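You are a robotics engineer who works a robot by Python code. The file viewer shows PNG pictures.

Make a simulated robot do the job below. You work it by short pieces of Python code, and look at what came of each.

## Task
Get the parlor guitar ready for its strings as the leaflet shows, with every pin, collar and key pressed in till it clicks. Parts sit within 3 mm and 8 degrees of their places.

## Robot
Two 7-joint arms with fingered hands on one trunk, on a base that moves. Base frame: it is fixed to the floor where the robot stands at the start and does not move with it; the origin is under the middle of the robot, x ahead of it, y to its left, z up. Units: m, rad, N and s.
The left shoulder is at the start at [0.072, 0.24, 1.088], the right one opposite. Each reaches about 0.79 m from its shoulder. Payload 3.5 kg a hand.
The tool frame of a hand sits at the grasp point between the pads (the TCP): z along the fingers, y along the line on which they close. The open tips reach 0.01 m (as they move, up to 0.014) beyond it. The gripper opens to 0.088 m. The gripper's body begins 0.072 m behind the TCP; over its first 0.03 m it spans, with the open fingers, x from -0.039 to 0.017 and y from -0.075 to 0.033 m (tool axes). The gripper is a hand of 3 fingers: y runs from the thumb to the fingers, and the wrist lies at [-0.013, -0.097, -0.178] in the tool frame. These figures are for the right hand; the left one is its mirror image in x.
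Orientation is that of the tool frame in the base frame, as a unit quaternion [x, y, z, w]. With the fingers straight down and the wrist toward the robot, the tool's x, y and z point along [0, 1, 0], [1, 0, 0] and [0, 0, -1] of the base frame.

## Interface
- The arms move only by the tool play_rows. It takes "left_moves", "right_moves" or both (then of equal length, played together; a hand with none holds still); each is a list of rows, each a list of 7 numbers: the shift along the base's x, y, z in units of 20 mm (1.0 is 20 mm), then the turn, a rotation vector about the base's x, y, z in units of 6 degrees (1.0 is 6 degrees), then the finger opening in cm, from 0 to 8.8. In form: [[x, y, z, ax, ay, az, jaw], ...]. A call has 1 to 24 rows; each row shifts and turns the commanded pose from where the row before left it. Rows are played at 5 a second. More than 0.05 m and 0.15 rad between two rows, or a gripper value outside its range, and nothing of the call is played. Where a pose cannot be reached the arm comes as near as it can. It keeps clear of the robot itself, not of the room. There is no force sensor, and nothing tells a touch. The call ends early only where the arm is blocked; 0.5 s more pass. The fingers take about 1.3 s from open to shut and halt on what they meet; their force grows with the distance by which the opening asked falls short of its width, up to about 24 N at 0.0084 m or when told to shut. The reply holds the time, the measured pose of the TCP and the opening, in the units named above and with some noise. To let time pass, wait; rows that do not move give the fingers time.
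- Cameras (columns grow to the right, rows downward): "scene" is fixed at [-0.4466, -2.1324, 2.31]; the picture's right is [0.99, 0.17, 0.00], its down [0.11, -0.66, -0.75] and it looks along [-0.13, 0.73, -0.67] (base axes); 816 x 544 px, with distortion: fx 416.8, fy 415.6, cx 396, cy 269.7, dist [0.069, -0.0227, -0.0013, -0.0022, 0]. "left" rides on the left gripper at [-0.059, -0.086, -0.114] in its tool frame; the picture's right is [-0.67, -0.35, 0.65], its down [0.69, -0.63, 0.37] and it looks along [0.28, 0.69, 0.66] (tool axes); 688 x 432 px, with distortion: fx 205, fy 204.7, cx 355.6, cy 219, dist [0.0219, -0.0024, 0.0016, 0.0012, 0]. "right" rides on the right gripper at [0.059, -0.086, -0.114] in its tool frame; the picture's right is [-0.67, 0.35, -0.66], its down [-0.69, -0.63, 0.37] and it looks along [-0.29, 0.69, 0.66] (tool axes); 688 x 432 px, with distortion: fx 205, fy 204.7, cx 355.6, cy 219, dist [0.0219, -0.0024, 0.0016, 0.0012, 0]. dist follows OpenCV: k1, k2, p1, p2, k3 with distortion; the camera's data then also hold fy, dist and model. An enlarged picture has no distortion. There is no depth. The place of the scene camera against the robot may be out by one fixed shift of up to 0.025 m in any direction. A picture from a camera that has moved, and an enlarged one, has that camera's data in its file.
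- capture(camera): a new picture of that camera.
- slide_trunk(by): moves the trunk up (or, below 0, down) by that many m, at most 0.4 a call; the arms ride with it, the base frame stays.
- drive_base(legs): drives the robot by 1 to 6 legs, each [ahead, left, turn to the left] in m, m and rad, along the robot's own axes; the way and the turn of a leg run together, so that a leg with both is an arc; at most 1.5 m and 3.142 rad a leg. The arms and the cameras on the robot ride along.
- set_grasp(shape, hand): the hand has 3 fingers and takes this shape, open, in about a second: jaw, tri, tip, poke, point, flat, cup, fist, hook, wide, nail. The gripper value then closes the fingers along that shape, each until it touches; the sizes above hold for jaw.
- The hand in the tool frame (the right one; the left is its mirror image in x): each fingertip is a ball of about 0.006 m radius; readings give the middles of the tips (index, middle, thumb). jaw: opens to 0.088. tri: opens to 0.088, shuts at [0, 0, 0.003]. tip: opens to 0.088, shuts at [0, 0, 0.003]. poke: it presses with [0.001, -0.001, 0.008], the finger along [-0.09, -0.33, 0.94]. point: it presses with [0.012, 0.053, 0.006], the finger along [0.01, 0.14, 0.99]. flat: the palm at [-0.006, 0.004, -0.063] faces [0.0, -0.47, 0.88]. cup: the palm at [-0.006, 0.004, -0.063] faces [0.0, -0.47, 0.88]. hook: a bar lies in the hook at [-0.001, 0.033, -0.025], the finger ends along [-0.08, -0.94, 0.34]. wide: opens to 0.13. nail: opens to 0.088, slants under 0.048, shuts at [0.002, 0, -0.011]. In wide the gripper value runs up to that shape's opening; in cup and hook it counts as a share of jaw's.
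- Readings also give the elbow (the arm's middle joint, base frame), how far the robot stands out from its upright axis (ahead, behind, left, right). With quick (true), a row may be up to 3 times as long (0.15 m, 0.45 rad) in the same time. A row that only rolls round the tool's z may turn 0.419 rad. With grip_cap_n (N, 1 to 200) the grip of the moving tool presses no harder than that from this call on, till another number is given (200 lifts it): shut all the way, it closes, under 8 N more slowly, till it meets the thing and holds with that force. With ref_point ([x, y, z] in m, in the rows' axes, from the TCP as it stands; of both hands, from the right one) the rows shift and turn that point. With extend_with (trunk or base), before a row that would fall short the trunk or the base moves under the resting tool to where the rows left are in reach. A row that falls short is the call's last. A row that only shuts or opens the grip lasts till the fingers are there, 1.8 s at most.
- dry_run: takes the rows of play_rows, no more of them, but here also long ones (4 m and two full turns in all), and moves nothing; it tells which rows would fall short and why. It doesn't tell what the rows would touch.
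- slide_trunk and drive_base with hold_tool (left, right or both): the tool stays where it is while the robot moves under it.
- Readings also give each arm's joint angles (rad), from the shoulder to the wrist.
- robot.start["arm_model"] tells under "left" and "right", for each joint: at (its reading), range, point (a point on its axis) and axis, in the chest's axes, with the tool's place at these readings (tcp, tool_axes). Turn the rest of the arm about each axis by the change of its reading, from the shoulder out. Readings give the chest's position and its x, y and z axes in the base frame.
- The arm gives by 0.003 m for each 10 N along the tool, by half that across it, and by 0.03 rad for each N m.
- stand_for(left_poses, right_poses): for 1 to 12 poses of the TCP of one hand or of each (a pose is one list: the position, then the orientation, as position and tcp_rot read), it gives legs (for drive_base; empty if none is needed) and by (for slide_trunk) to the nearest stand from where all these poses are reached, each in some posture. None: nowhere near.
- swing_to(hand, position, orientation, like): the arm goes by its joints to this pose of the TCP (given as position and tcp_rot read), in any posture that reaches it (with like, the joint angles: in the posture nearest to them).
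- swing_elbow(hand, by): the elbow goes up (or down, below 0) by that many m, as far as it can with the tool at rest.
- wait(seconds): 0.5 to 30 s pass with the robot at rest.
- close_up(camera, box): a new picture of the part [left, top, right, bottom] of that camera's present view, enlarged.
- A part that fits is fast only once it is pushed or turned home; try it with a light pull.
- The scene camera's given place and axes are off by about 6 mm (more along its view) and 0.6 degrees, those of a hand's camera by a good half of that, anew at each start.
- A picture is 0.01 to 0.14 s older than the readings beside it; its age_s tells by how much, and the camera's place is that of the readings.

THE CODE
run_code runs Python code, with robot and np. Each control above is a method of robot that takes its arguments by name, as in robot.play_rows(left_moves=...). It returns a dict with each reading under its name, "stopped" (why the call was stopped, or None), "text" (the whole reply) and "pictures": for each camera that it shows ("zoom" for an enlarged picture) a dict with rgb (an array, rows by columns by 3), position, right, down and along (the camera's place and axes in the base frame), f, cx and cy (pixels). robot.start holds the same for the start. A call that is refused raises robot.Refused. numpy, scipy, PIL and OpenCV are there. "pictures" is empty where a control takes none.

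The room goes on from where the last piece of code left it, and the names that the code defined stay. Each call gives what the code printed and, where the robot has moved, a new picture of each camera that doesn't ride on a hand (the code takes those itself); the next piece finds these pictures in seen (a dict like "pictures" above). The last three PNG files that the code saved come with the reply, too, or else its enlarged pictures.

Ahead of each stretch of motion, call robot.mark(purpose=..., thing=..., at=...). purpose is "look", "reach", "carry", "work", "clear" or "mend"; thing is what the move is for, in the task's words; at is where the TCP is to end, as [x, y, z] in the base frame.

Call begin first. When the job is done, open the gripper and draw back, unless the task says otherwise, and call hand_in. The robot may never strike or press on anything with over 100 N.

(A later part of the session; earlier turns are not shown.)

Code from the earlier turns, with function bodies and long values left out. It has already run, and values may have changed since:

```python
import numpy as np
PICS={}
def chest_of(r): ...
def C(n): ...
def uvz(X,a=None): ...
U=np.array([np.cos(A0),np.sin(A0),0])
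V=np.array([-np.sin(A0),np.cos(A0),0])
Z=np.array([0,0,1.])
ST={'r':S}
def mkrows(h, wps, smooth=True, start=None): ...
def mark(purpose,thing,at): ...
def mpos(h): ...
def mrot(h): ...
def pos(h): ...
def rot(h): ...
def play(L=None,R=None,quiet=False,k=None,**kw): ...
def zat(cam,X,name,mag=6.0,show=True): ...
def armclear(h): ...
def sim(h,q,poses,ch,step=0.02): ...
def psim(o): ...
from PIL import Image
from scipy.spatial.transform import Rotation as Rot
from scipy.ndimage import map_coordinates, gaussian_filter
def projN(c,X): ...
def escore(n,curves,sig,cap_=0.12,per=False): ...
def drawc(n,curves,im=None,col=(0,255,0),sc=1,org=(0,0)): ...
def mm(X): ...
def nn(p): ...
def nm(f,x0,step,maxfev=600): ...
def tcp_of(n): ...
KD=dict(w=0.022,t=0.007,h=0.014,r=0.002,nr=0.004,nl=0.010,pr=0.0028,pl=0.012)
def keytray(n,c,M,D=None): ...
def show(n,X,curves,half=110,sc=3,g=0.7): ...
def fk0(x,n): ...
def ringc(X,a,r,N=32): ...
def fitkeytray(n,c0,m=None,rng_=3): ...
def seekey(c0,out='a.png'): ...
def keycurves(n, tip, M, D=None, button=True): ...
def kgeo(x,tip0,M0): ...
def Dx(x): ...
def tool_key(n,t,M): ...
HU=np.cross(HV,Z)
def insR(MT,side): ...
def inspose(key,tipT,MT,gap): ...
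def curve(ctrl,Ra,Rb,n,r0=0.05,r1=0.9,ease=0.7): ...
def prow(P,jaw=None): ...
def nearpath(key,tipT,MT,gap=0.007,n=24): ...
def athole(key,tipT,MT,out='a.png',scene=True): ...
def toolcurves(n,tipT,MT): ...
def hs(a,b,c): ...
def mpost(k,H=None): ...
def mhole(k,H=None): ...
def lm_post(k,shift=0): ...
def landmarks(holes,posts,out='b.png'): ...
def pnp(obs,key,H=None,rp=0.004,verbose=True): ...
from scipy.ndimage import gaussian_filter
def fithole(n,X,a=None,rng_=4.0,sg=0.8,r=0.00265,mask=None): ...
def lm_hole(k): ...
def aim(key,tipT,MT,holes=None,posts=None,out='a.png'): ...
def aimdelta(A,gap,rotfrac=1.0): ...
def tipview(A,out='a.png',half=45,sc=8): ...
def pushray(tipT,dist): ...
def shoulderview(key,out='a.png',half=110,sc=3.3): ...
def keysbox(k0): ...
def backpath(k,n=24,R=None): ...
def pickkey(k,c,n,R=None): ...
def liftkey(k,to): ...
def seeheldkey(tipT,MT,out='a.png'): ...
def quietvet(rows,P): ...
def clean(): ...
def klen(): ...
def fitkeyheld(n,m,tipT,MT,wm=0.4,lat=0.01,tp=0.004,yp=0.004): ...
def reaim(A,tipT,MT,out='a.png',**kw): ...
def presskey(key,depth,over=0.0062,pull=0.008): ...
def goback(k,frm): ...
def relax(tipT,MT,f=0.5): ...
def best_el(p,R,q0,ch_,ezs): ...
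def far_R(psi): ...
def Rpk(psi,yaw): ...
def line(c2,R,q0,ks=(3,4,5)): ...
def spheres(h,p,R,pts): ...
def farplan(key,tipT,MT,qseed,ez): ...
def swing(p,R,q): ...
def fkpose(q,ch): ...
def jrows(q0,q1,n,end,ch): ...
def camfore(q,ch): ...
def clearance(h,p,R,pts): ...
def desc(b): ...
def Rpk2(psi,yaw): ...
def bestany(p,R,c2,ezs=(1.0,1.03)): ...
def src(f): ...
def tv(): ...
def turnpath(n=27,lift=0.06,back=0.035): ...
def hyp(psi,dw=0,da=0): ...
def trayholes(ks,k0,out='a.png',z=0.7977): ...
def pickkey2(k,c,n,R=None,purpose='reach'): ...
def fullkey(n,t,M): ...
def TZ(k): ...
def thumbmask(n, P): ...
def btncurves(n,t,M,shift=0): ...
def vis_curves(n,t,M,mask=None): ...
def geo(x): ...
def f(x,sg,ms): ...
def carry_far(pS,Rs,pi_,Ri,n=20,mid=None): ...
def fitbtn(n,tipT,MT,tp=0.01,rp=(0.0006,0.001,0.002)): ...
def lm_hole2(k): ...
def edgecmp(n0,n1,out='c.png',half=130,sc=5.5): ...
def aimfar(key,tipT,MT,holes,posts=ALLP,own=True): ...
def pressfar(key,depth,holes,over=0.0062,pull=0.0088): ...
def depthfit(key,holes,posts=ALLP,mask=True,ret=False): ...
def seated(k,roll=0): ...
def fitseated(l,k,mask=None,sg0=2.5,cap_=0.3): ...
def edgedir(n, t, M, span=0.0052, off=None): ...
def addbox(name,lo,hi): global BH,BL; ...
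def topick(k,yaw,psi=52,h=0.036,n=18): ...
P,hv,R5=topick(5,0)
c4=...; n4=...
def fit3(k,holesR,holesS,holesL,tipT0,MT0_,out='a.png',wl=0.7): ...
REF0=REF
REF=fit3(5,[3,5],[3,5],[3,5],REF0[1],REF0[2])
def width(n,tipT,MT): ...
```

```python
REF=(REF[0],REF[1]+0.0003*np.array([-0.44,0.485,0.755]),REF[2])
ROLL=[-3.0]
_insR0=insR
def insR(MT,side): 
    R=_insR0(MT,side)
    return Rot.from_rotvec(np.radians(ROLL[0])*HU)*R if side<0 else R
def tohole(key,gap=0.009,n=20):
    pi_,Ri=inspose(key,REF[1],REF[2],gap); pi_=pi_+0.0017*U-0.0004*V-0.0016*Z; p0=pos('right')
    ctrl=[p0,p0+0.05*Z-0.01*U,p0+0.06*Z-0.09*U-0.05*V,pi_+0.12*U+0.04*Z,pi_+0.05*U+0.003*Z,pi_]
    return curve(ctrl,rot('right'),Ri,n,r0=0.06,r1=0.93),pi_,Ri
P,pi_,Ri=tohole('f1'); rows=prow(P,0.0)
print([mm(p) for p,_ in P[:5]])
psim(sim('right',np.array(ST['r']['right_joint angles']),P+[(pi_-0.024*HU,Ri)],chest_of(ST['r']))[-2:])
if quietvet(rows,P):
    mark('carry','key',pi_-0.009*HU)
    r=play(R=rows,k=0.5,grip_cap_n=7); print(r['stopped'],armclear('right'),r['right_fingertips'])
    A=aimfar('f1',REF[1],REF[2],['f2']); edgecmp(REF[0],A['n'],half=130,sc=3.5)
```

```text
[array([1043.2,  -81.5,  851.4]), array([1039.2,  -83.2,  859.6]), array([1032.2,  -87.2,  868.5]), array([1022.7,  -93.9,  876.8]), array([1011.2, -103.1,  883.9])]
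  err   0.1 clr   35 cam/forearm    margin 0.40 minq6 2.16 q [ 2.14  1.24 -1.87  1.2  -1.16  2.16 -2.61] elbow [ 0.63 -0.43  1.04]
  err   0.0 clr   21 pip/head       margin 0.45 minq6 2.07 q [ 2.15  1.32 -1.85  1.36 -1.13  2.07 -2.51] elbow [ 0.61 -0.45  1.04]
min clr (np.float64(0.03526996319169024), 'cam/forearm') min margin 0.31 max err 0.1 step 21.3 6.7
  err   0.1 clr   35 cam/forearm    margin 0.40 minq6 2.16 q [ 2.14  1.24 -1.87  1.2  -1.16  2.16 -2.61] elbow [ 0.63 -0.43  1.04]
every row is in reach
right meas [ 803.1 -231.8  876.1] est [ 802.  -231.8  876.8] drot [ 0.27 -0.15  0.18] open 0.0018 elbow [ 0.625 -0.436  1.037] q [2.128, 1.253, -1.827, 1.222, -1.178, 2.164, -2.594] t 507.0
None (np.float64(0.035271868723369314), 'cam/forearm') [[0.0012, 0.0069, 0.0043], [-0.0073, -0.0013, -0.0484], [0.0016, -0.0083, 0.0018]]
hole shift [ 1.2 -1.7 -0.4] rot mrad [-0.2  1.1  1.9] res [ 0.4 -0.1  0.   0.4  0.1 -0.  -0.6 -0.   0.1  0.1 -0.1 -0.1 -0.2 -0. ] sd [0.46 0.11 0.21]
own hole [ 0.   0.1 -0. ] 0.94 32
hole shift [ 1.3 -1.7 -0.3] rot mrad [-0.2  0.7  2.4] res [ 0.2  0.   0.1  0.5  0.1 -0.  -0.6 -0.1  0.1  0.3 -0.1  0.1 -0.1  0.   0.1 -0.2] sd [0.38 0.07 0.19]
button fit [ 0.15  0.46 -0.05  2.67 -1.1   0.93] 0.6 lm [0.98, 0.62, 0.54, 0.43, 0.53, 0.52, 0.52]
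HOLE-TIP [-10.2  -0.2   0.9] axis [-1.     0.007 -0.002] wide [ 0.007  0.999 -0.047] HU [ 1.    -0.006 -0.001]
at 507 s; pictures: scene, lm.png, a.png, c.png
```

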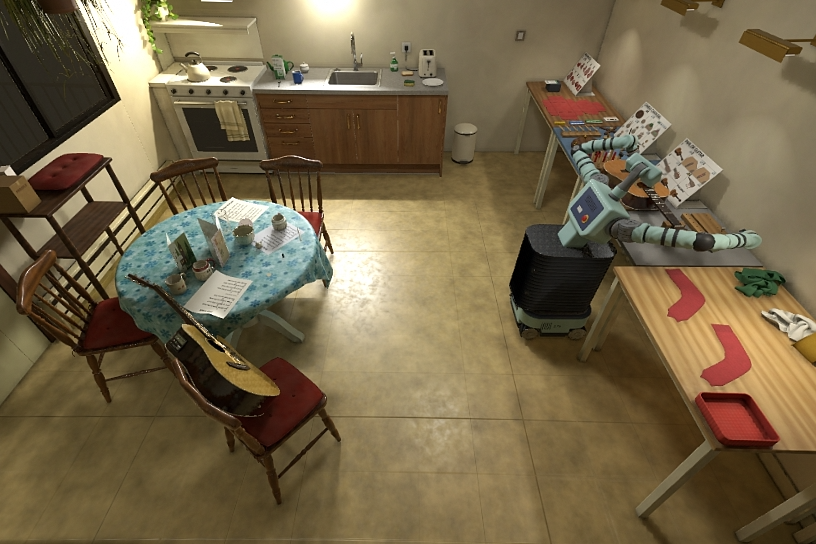

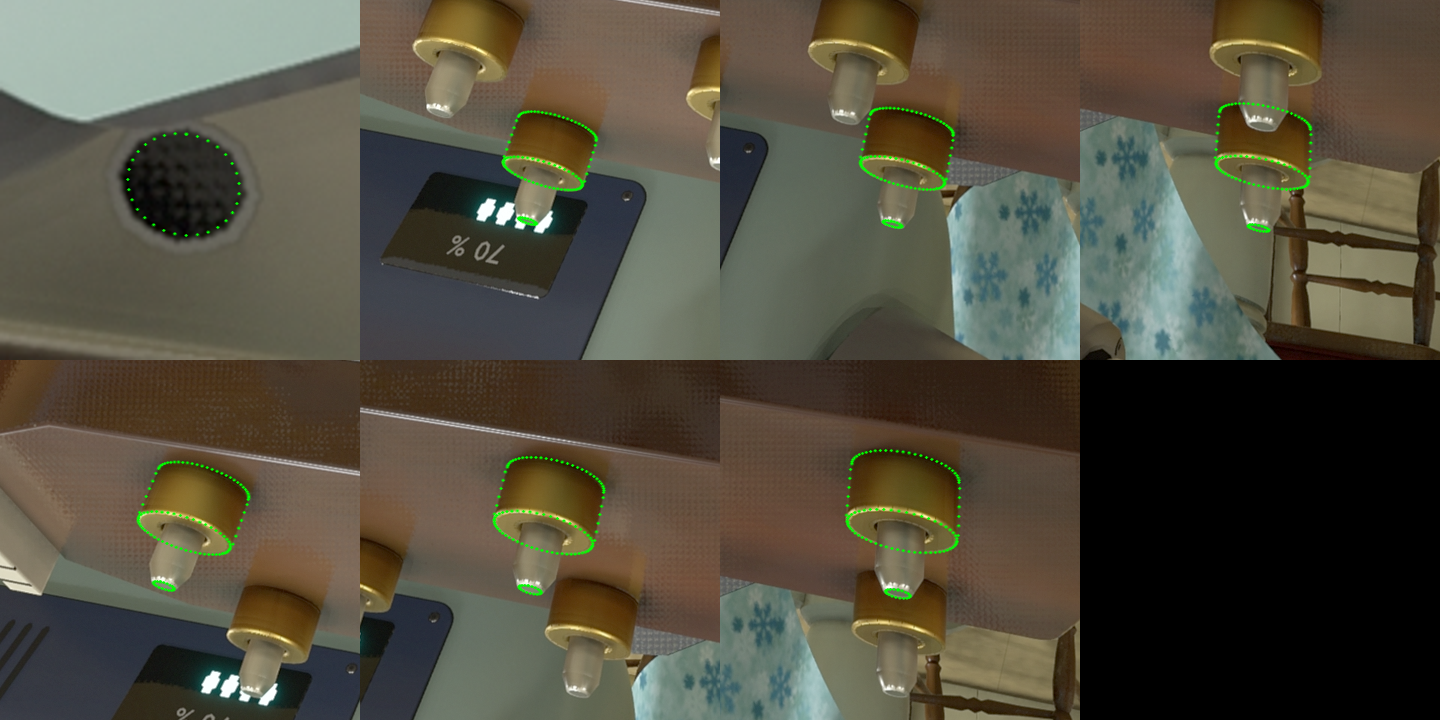

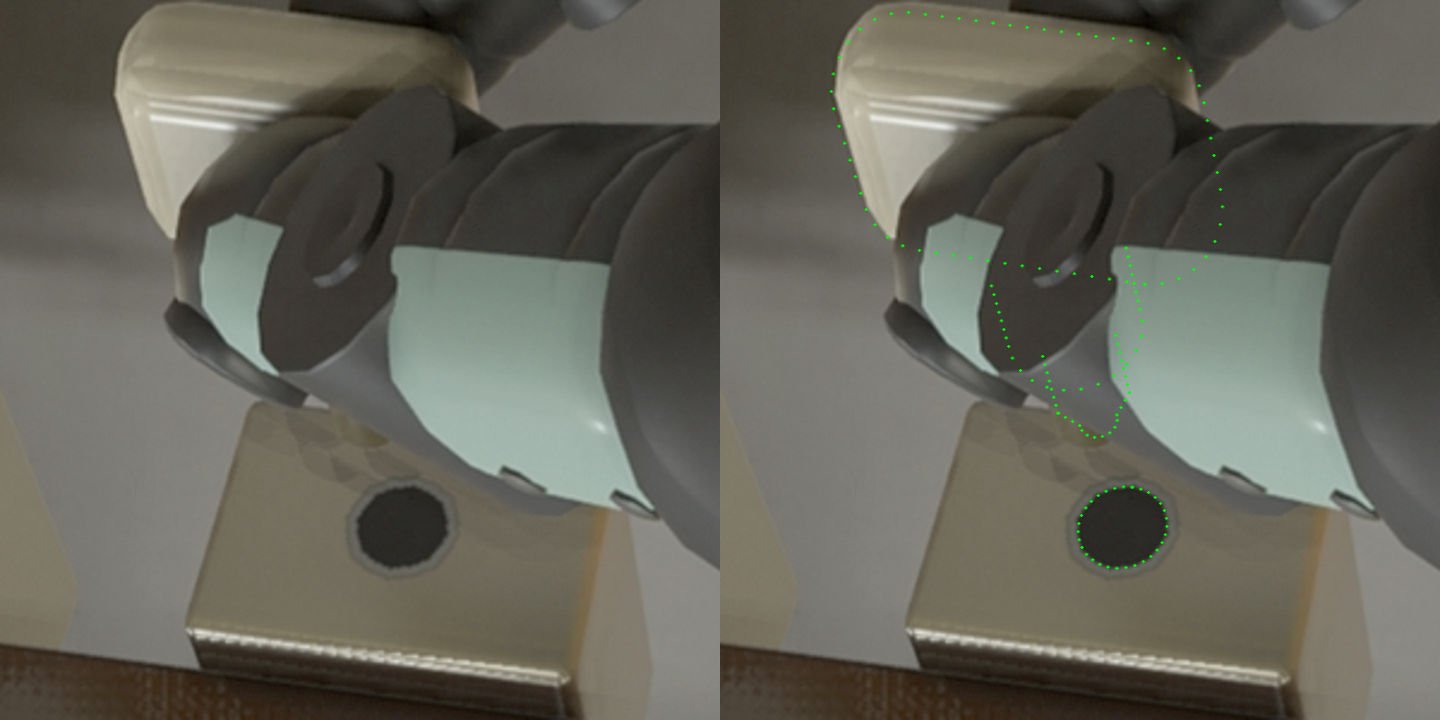

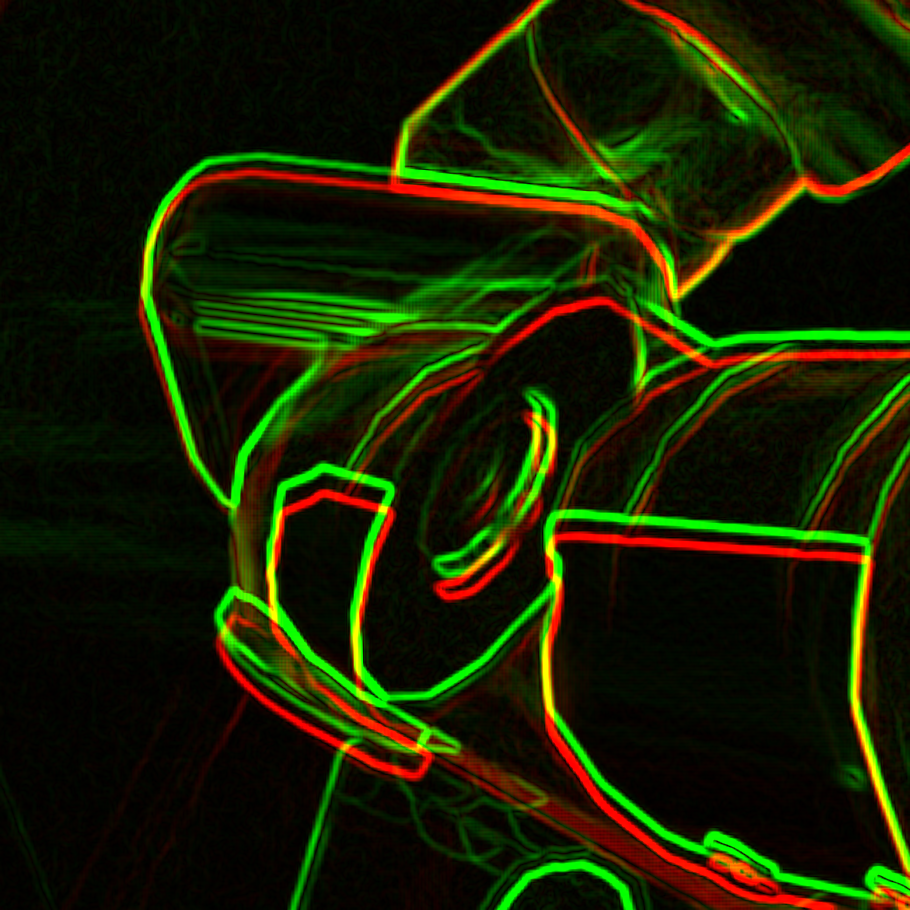

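```python
n=A['n']; THS=np.array([0,-7.0])
t,M,s,x=fitbtn(n,REF[1],REF[2],tp=0.004,rp=(0.0002,0.0005,0.001)); print(np.round(x,2),s)
Image.fromarray(np.hstack([show(n,A['t'],[],half=40,sc=9,g=1.0),show(n,A['t'],fullkey(n,t,M),half=40,sc=9,g=1.0)])).save('a.png')
uv=projN(C(n),A['t']); print(int(uv[0])-40,int(uv[1])-40)
```

```text
[ 0.42  0.98  0.35  0.8  -0.93  0.39] 0.7085300963446514
324 245
at 507 s; pictures: a.png
```

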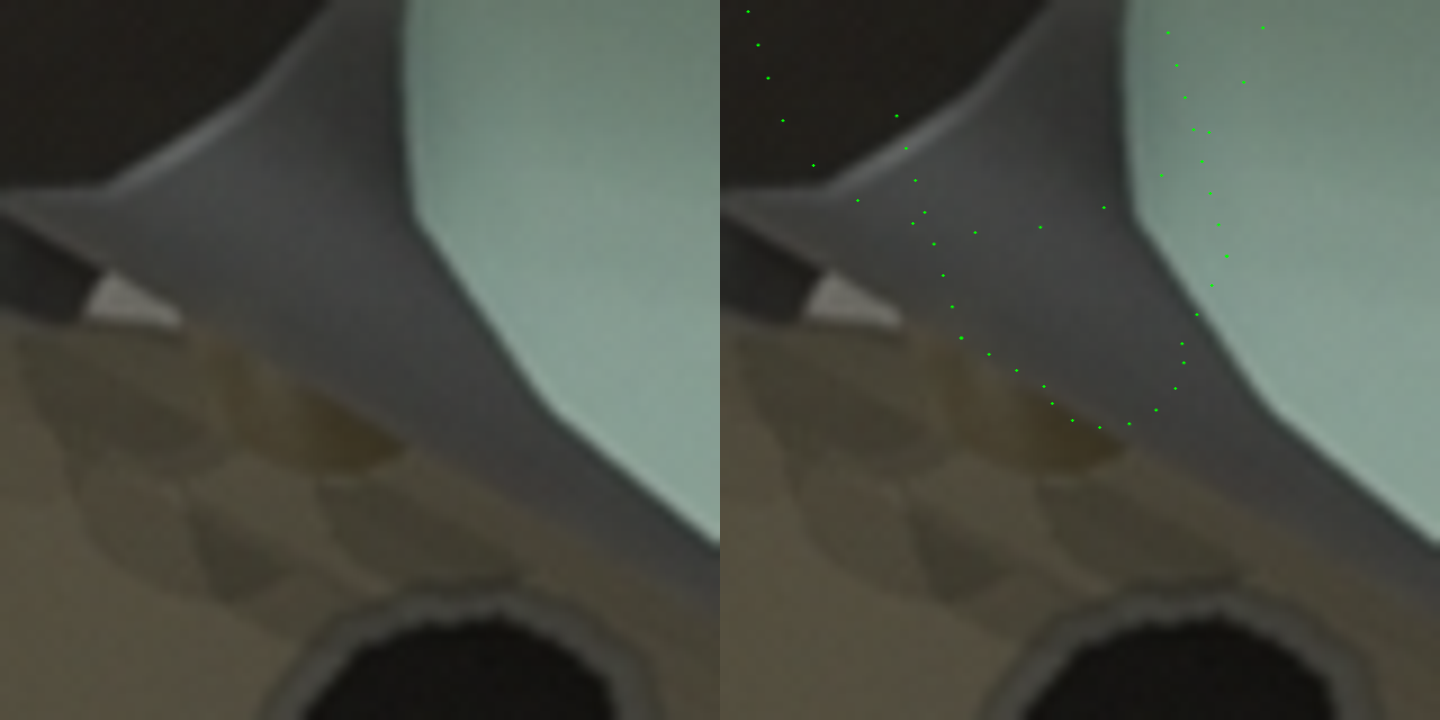

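```python
from scipy.spatial import ConvexHull
def pegsil(n,t,M,N=40):
    a=M[:,2]; P=np.vstack([ringc(t,a,KD['tr'],48)[:-1],ringc(t-KD['tl']*a,a,KD['pr'],64)[:-1],ringc(t-0.006*a,a,KD['pr'],64)[:-1]])
    uv=projN(C(n),P); h=ConvexHull(uv).vertices; Q=P[h]; q=uv[h]
    s=(Q-t)@a; k=np.argmin(s); Q=np.roll(Q,-k,0); q=np.roll(q,-k,0); s=np.roll(s,-k)
    idx=np.where(s>-0.0055)[0]; idx=np.arange(idx[0]-1,min(idx[-1]+2,len(s))); Q=Q[idx]; q=q[idx]
    L=np.r_[0,np.cumsum(np.linalg.norm(np.diff(q,axis=0),axis=1))]; ss=np.linspace(0,L[-1],N)
    return np.stack([np.interp(ss,L,Q[:,i]) for i in range(3)],1)
def chroma(n,X,half=40,sc=9,curves=[]):
    im=PICS[n]['rgb'].astype(float); ch_=gaussian_filter((im[...,0]-im[...,2])/(im.sum(2)+30),0.8)
    uv=projN(C(n),X); a,b=int(uv[0])-half,int(uv[1])-half; c=ch_[b:b+2*half,a:a+2*half]; lo,hi=np.percentile(c,[20,99.8])
    g=np.clip((c-lo)/(hi-lo),0,1)*255; I=np.array(Image.fromarray(np.dstack([g]*3).astype(np.uint8)).resize((int(2*half*sc),)*2,Image.BICUBIC))
    return drawc(n,curves,I,sc=sc,org=(a,b))
pts=np.array([[207,352],[215,390],[237,427],[280,459],[330,477],[375,467],[403,447]])/9.0+np.array([324,245])-0.5+0.5/9
def fittip(n,tipT,MT,pts,cshift=np.zeros(3),tp=0.01):
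    p,Rt=tcp_of(n); M0=Rt.as_matrix()@MT; c0=p+Rt.apply(tipT+cshift)-klen()*M0[:,2]
    def geo(x):
        M=Rot.from_rotvec(M0@x[3:6]*0.03).as_matrix()@M0; return c0+1e-3*(M0@x[:3])+klen()*M[:,2],M
    def res(t,M):
        q=projN(C(n),pegsil(n,t,M,300)); return np.linalg.norm(pts[:,None]-q[None],axis=2).min(1)
    def f(x,sg,ms):
        t,M=geo(x); B=btncurves(n,t,M)[ms]
        return -escore(n,[(B,1.0)],sg,0.3)+0.03*(res(t,M)**2).mean()+0.0001*x[3]**2+0.0003*x[4]**2+0.0005*x[5]**2+tp*(x[:3]**2).sum()
    x=np.zeros(6)
    for sg in (3,2,1.3):
        v=thumbmask(n,btncurves(n,*geo(x))); idx=np.where(v)[0]; ms=max(np.split(idx,np.where(np.diff(idx)>1)[0]+1),key=len)
        if v[0] and v[-1]: parts=np.split(idx,np.where(np.diff(idx)>1)[0]+1); ms=np.r_[parts[-1][:-1],parts[0]]
        x,s=nm(lambda x:f(x,sg,ms),x,[.3]*6,maxfev=700)
    t,M=geo(x); print(np.round(x,2),round(s,2),np.round(res(t,M),1)); return t,M
t,M=fittip(n,REF[1],REF[2],pts,cshift=np.array([0.0004,0.0005,0.0002]))
tipT,MT=tool_key(n,t,M); print(np.round(tipT*1000,1),'centre',np.round((tipT-klen()*MT[:,2])*1000,1),np.round(MT,3)); print('HOLE-TIP',mm(A['H']-t),np.round(uvz(M[:,2]),3),np.round(uvz(M[:,0]),3))
cv=[(pegsil(n,t,M),1),(btncurves(n,t,M),1)]
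Image.fromarray(np.vstack([np.hstack([chroma(n,A['t']),chroma(n,A['t'],curves=cv)]),np.hstack([show(n,A['t'],cv,half=40,sc=9,g=0.8),show(n,t-0.018*M[:,2],cv,half=120,sc=3)])])).save('a.png')
```

```text
[-0.07  0.2   0.37  1.81 -0.48  0.35] 0.69 [0.6 0.3 0.  0.6 0.6 0.5 0.9]
[-19.   -0.4  20.5] centre [1.5 0.  4.7] [[ 0.608  0.041 -0.793]
 [-0.088  0.996 -0.016]
 [ 0.789  0.08   0.609]]
HOLE-TIP [-10.1  -0.1   0.2] [-0.999 -0.004  0.053] [-0.008  0.998 -0.058]
at 507 s; pictures: a.png
```

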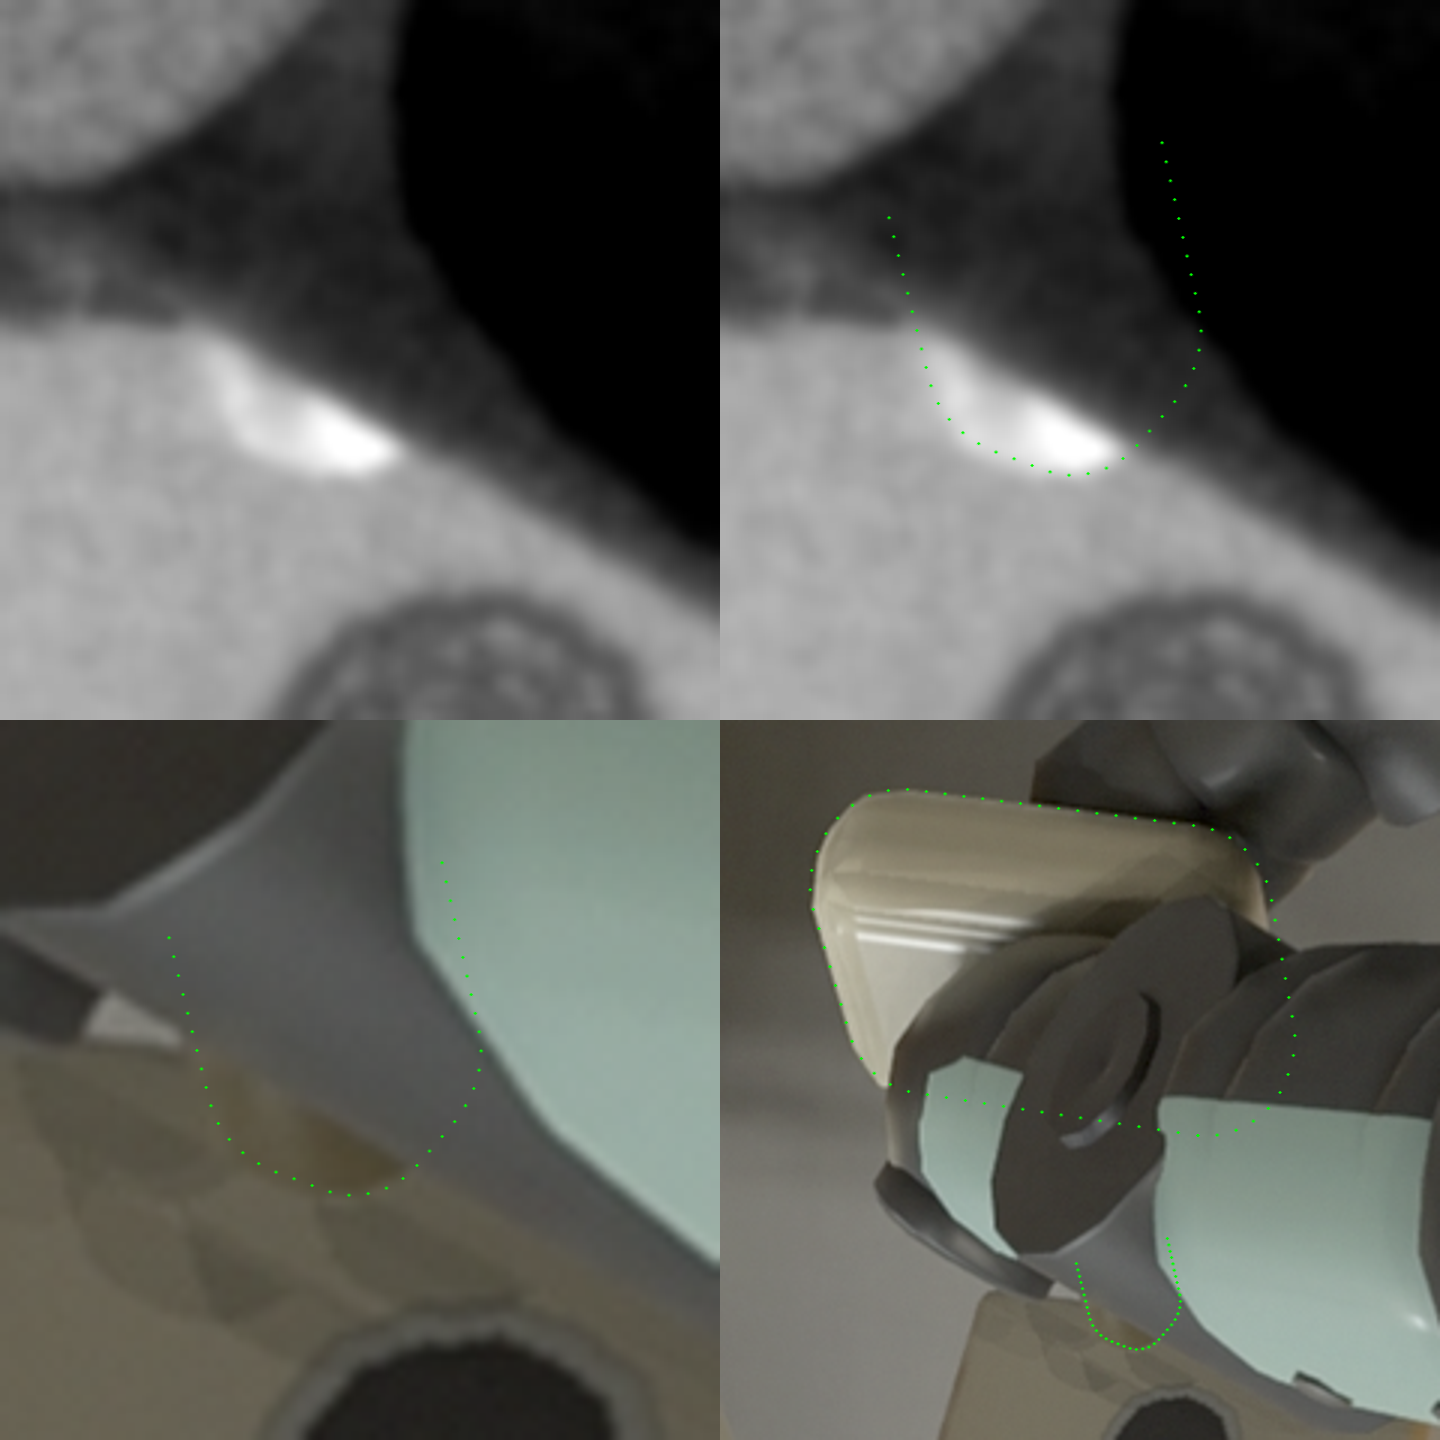

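```python
REF=(n,tipT,MT); A.update(t=t,M=M,tipT=tipT,MT=MT)
d,dR=aimdelta(A,0.0013); print(mm(d),np.degrees(uvz(dR.as_rotvec())).round(2))
play(R=mkrows('right',[dict(d=d*0.6+0.4*(d-(d@HU)*HU),R=dR*rot('right'),n=1),dict(d=0.4*(d@HU)*HU,n=1)],smooth=False),k=0.0); print(ST['r']['right_fingertips'])
A=aimfar('f1',REF[1],REF[2],[]); edgecmp(REF[0],A['n'],half=130,sc=3.5)
n=A['n']; cv=[(pegsil(n,A['t'],A['M']),1),(ringc(A['H'],HU,0.0027),1)]
Image.fromarray(np.hstack([show(n,A['t'],[],half=40,sc=9,g=0.8),chroma(n,A['t'],curves=cv)])).save('b.png')
```

```text
[-8.8 -0.5  1.6] [ 0.3  -3.01 -0.75]
right meas [ 794.1 -233.6  878. ] est [ 793.7 -232.3  878.1] drot [0.22 0.04 0.04] open 0.0018 elbow [ 0.612 -0.453  1.037] q [2.131, 1.323, -1.798, 1.326, -1.145, 2.056, -2.513] t 507.7
[[0.0012, 0.0069, 0.0043], [-0.0073, -0.0013, -0.0484], [0.0016, -0.0083, 0.0018]]
hole shift [ 0.7  0.  -1.6] rot mrad [0.3 0.7 0.7] res [ 0.1  0.3 -0.3 -0.1 -0.1 -0.   0.  -0.1 -0.  -0.1  0.3  0. ] sd [0.6  0.18 0.24]
own hole [0.  0.2 0. ] 0.85 21
hole shift [ 0.8  0.1 -1.5] rot mrad [0.9 0.2 2. ] res [ 0.2  0.3 -0.3 -0.  -0.2  0.   0.3  0.2  0.   0.3  0.2  0.3 -0.  -0.3] sd [0.4  0.09 0.23]
button fit [ 0.08  0.16  0.22  0.45  0.11 -0.01] 0.8 lm [0.59, 0.57, 0.48, 0.54, 0.54, 0.52]
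HOLE-TIP [-0.9  0.1  0.7] axis [-1.     0.012  0.002] wide [ 0.012  0.999 -0.05 ] HU [ 1.    -0.007 -0.   ]
at 508 s; pictures: scene, a.png, c.png, b.png
```

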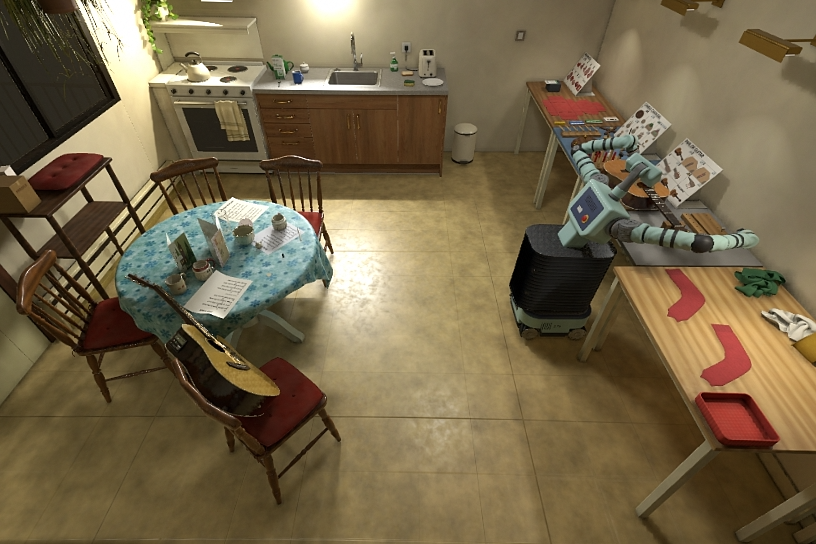

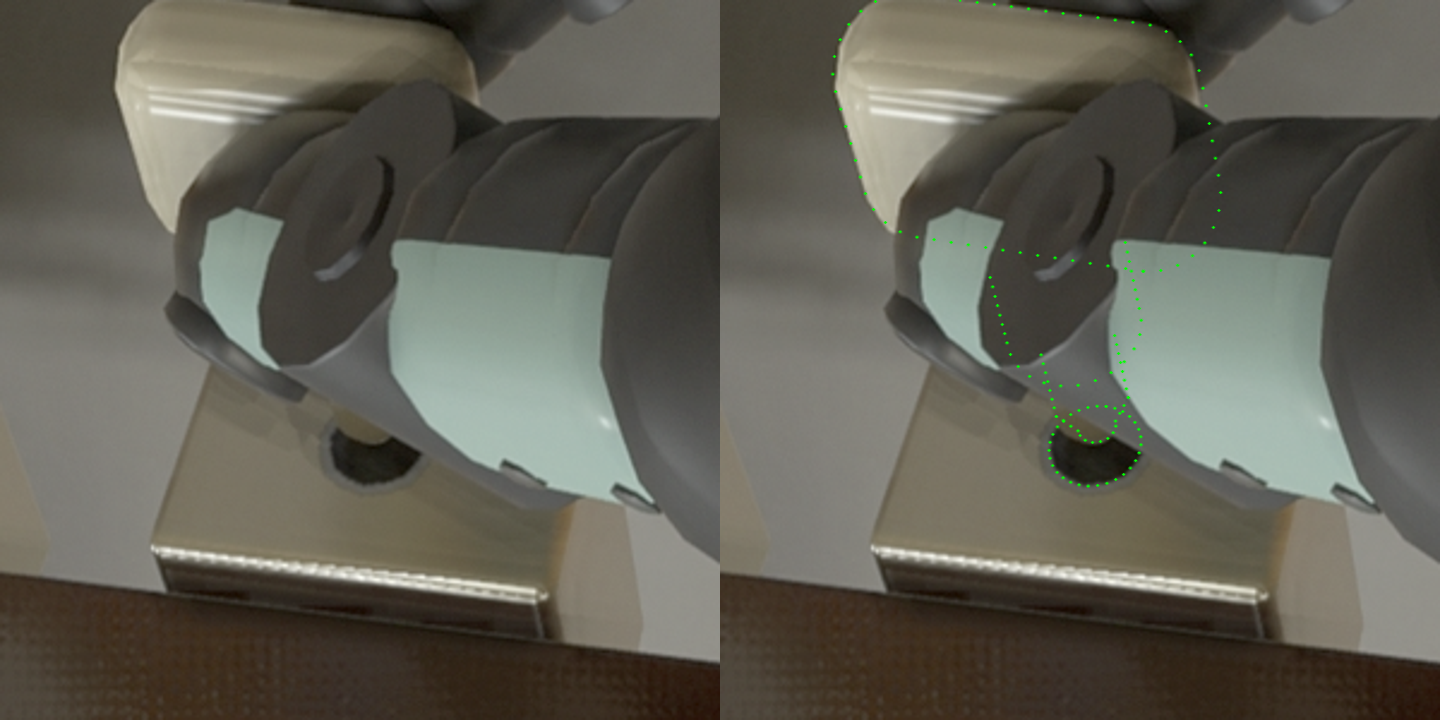

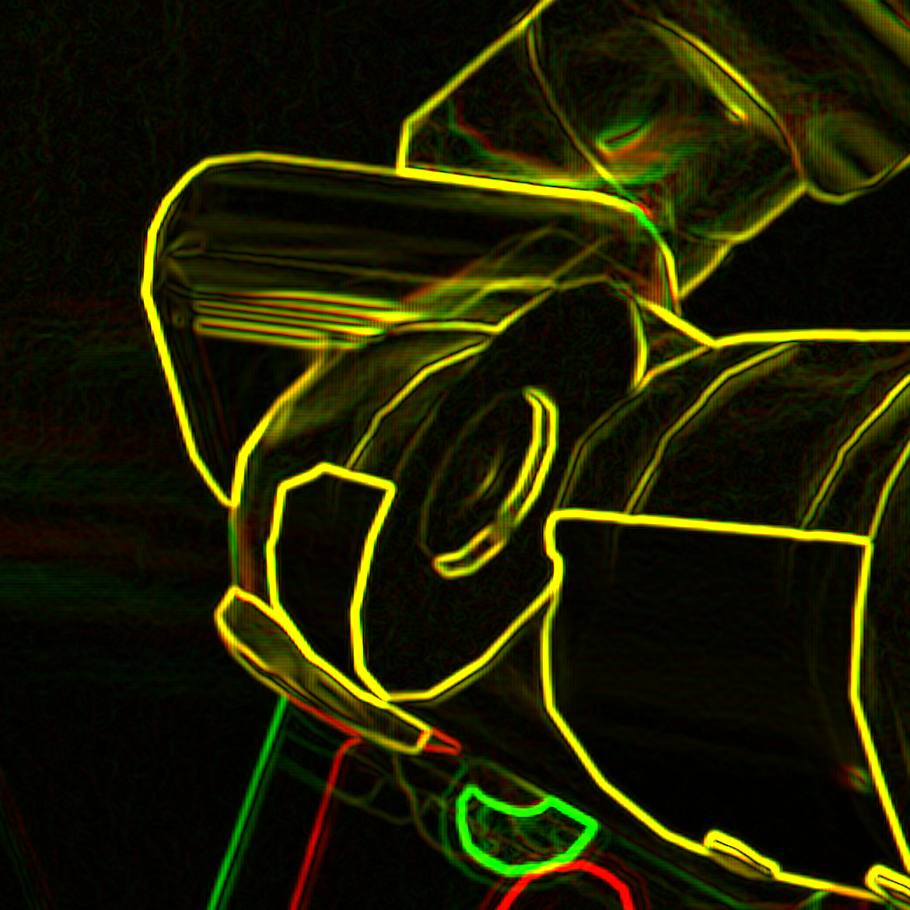

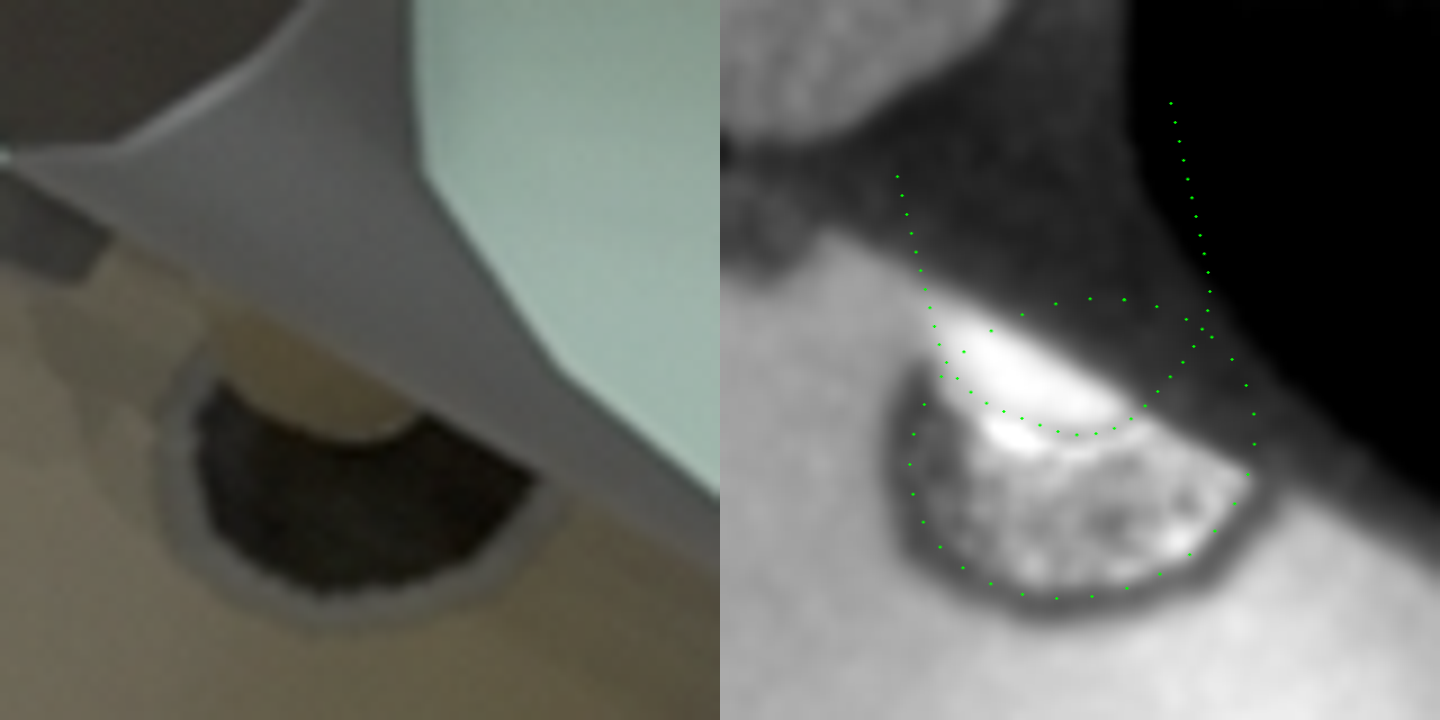

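```python
n_prev=A['n']
play(R=mkrows('right',[dict(d=0.0005*Z+0.0001*V-0.0003*HU,n=1),dict(d=-0.0040*HU,n=2)],smooth=False),k=0.0); print(ST['r']['right_fingertips'])
A=aimfar('f1',REF[1],REF[2],[],own=False); edgecmp(n_prev,A['n'],half=130,sc=3.5)
n=A['n']; cv=[(pegsil(n,A['t'],A['M']),1),(ringc(A['H'],HU,0.0027),1)]
Image.fromarray(np.hstack([show(n,A['t'],[],half=40,sc=9,g=0.8),show(n,A['t'],cv,half=40,sc=9,g=0.8)])).save('a.png')
```

```text
right meas [ 788.5 -233.9  879. ] est [ 789.4 -232.1  878.6] drot [0.29 0.06 0.07] open 0.0018 elbow [ 0.609 -0.456  1.039] q [2.133, 1.339, -1.792, 1.353, -1.141, 2.047, -2.498] t 509.2
[[0.0012, 0.0069, 0.0043], [-0.0073, -0.0013, -0.0484], [0.0003, -0.0085, 0.0018]]
hole shift [-0.4 -0.7  0.1] rot mrad [-0.8  1.8  1.9] res [ 0.1  0.4  0.   0.1 -0.8  0.  -0.  -0.   0.1 -0.4  0.6 -0.1] sd [0.59 0.18 0.25]
button fit [ 0.06  0.28  0.35 -0.73  0.81 -0.85] 0.67 lm [0.58, 0.57, 0.5, 0.55, 0.53, 0.52]
HOLE-TIP [ 3.3 -0.4 -0.6] axis [-1.     0.009  0.003] wide [ 0.009  0.999 -0.051] HU [ 1.    -0.007 -0.002]
at 509 s; pictures: scene, lm.png, c.png, a.png
```

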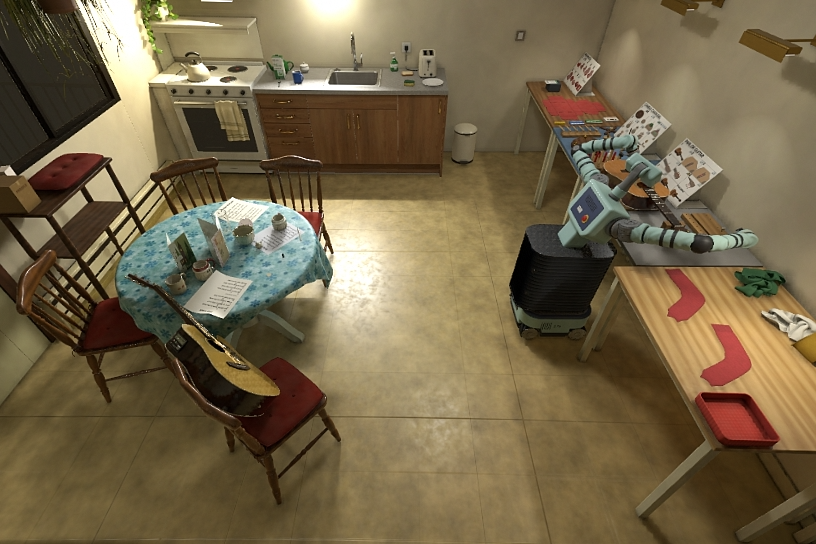

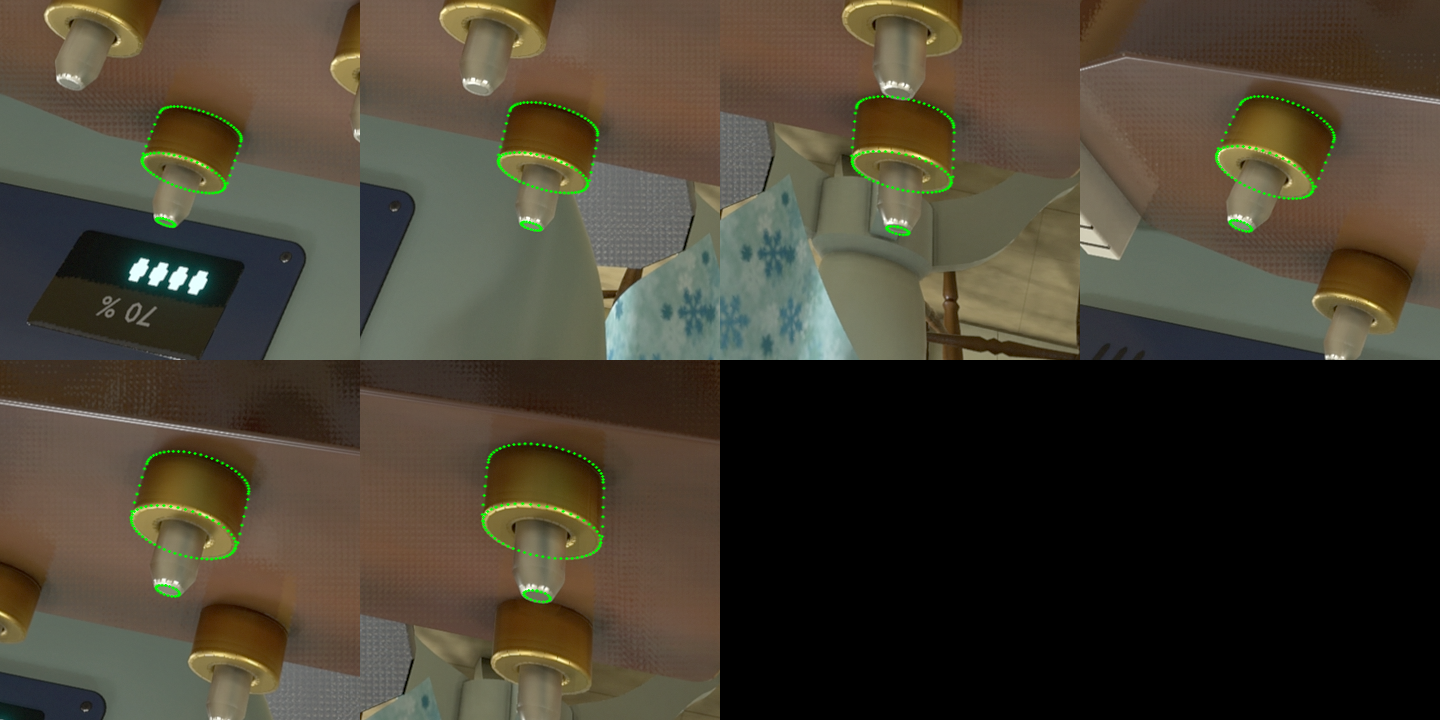

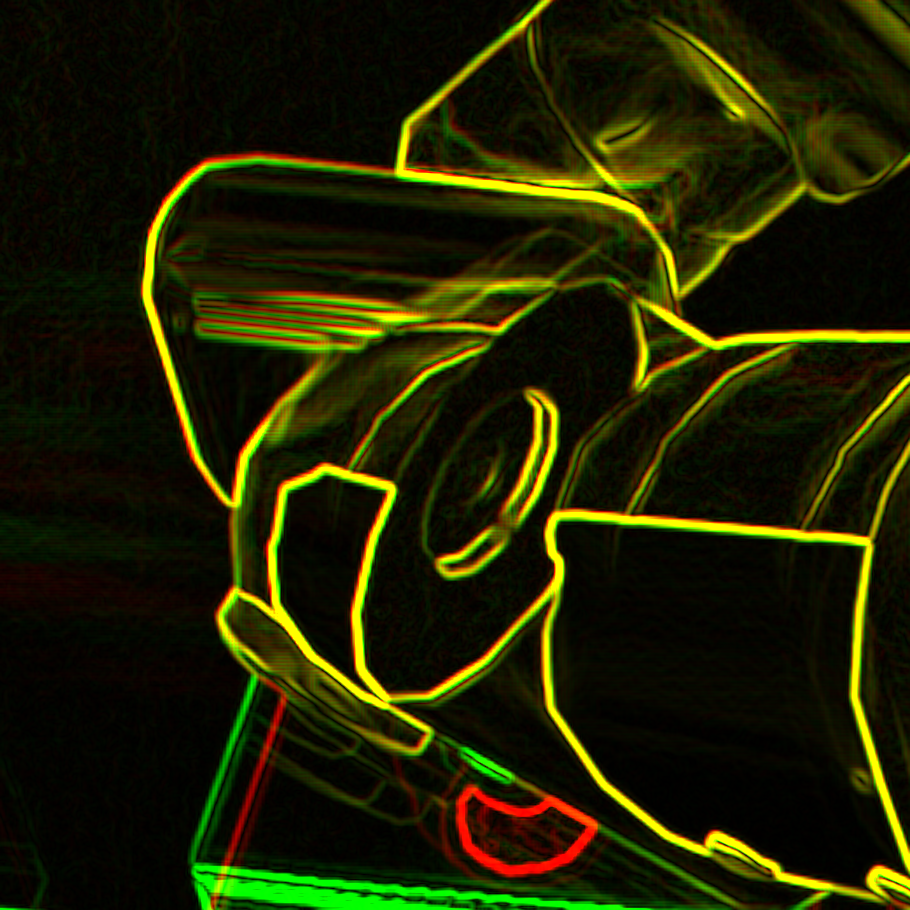

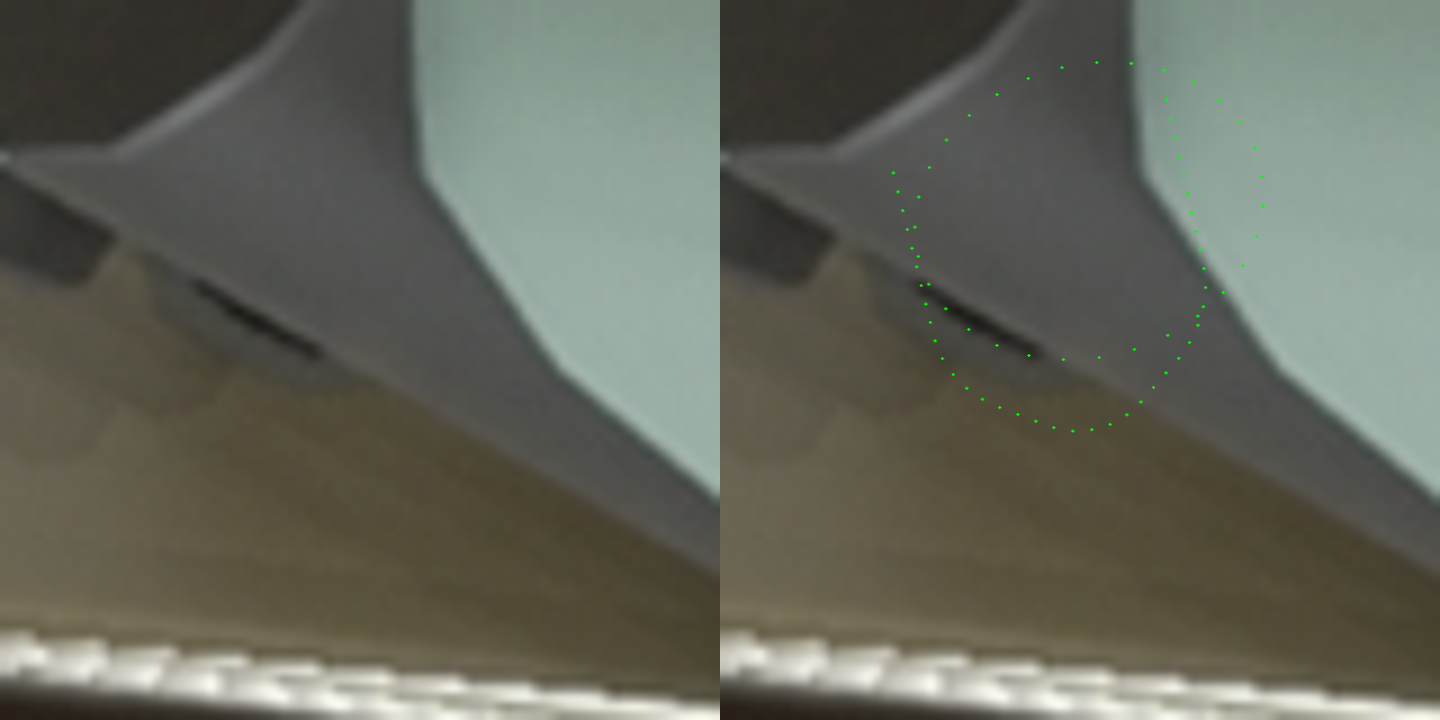

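```python
def pressfar(key,depth,holes,lat=np.zeros(3),over=0.0062,pull=0.0088):
    a=-HU; rem=KD['pl']-depth
    mark('work','key',pos('right')+rem*a)
    play(R=mkrows('right',[dict(d=(rem-0.001)*a+lat,n=2),dict(d=(over+0.001)*a,n=3),dict(d=0*a,n=1)],smooth=False),k=0.0,grip_cap_n=14); print(ST['r']['right_fingertips'])
    im1=depthfit(key,holes)
    play(R=mkrows('right',[dict(d=-0.5*pull*a,n=1),dict(d=-0.5*pull*a,n=2)],smooth=False),k=0.0,grip_cap_n=5); print(ST['r']['right_fingertips'])
    im2=depthfit(key,holes)
    Image.fromarray(np.hstack([im1,im2])).save('a.png')
_=depthfit('f1',[])
pressfar('f1',0.0033,[],lat=-0.0003*Z-0.0002*V)
```

```text
f1 depth 3.25 mm roll 0.6 deg [-1.99 -0.28] score 0.47 wide [ 0.004  1.    -0.011] tool centre [1.4 0.1 4.4] lm [0.58, 0.57, 0.5, 0.55, 0.53, 0.53]
right meas [ 780.2 -232.4  878.5] est [ 777.4 -232.2  878.3] drot [ 0.3   0.05 -0.14] open 0.0023 elbow [ 0.6   -0.46   1.041] q [2.15, 1.368, -1.815, 1.41, -1.117, 2.005, -2.47] t 510.5
[[0.0015, 0.0058, 0.0028], [-0.0073, -0.0013, -0.0484], [0.0017, -0.0083, 0.0021]]
f1 depth 9.17 mm roll 2.1 deg [ 0.63 -0.11] score 0.57 wide [ 0.006  0.999 -0.036] tool centre [2.2 0.1 4. ] lm [0.59, 0.57, 0.5, 0.55, 0.54, 0.53]
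right meas [ 783.1 -233.3  879.1] est [ 786.2 -232.3  878.3] drot [ 0.28  0.13 -0.07] open 0.0021 elbow [ 0.606 -0.455  1.044] q [2.143, 1.346, -1.815, 1.375, -1.124, 2.026, -2.491] t 511.6
[[0.0012, 0.0075, 0.0045], [-0.0073, -0.0013, -0.0484], [-0.0002, -0.0079, 0.0017]]
f1 depth 8.91 mm roll 1.9 deg [-0.43  0.49] score 0.55 wide [ 0.013  0.999 -0.033] tool centre [0.4 0.6 5.1] lm [0.58, 0.58, 0.51, 0.54, 0.54, 0.53]
at 512 s; pictures: scene, a.png
```

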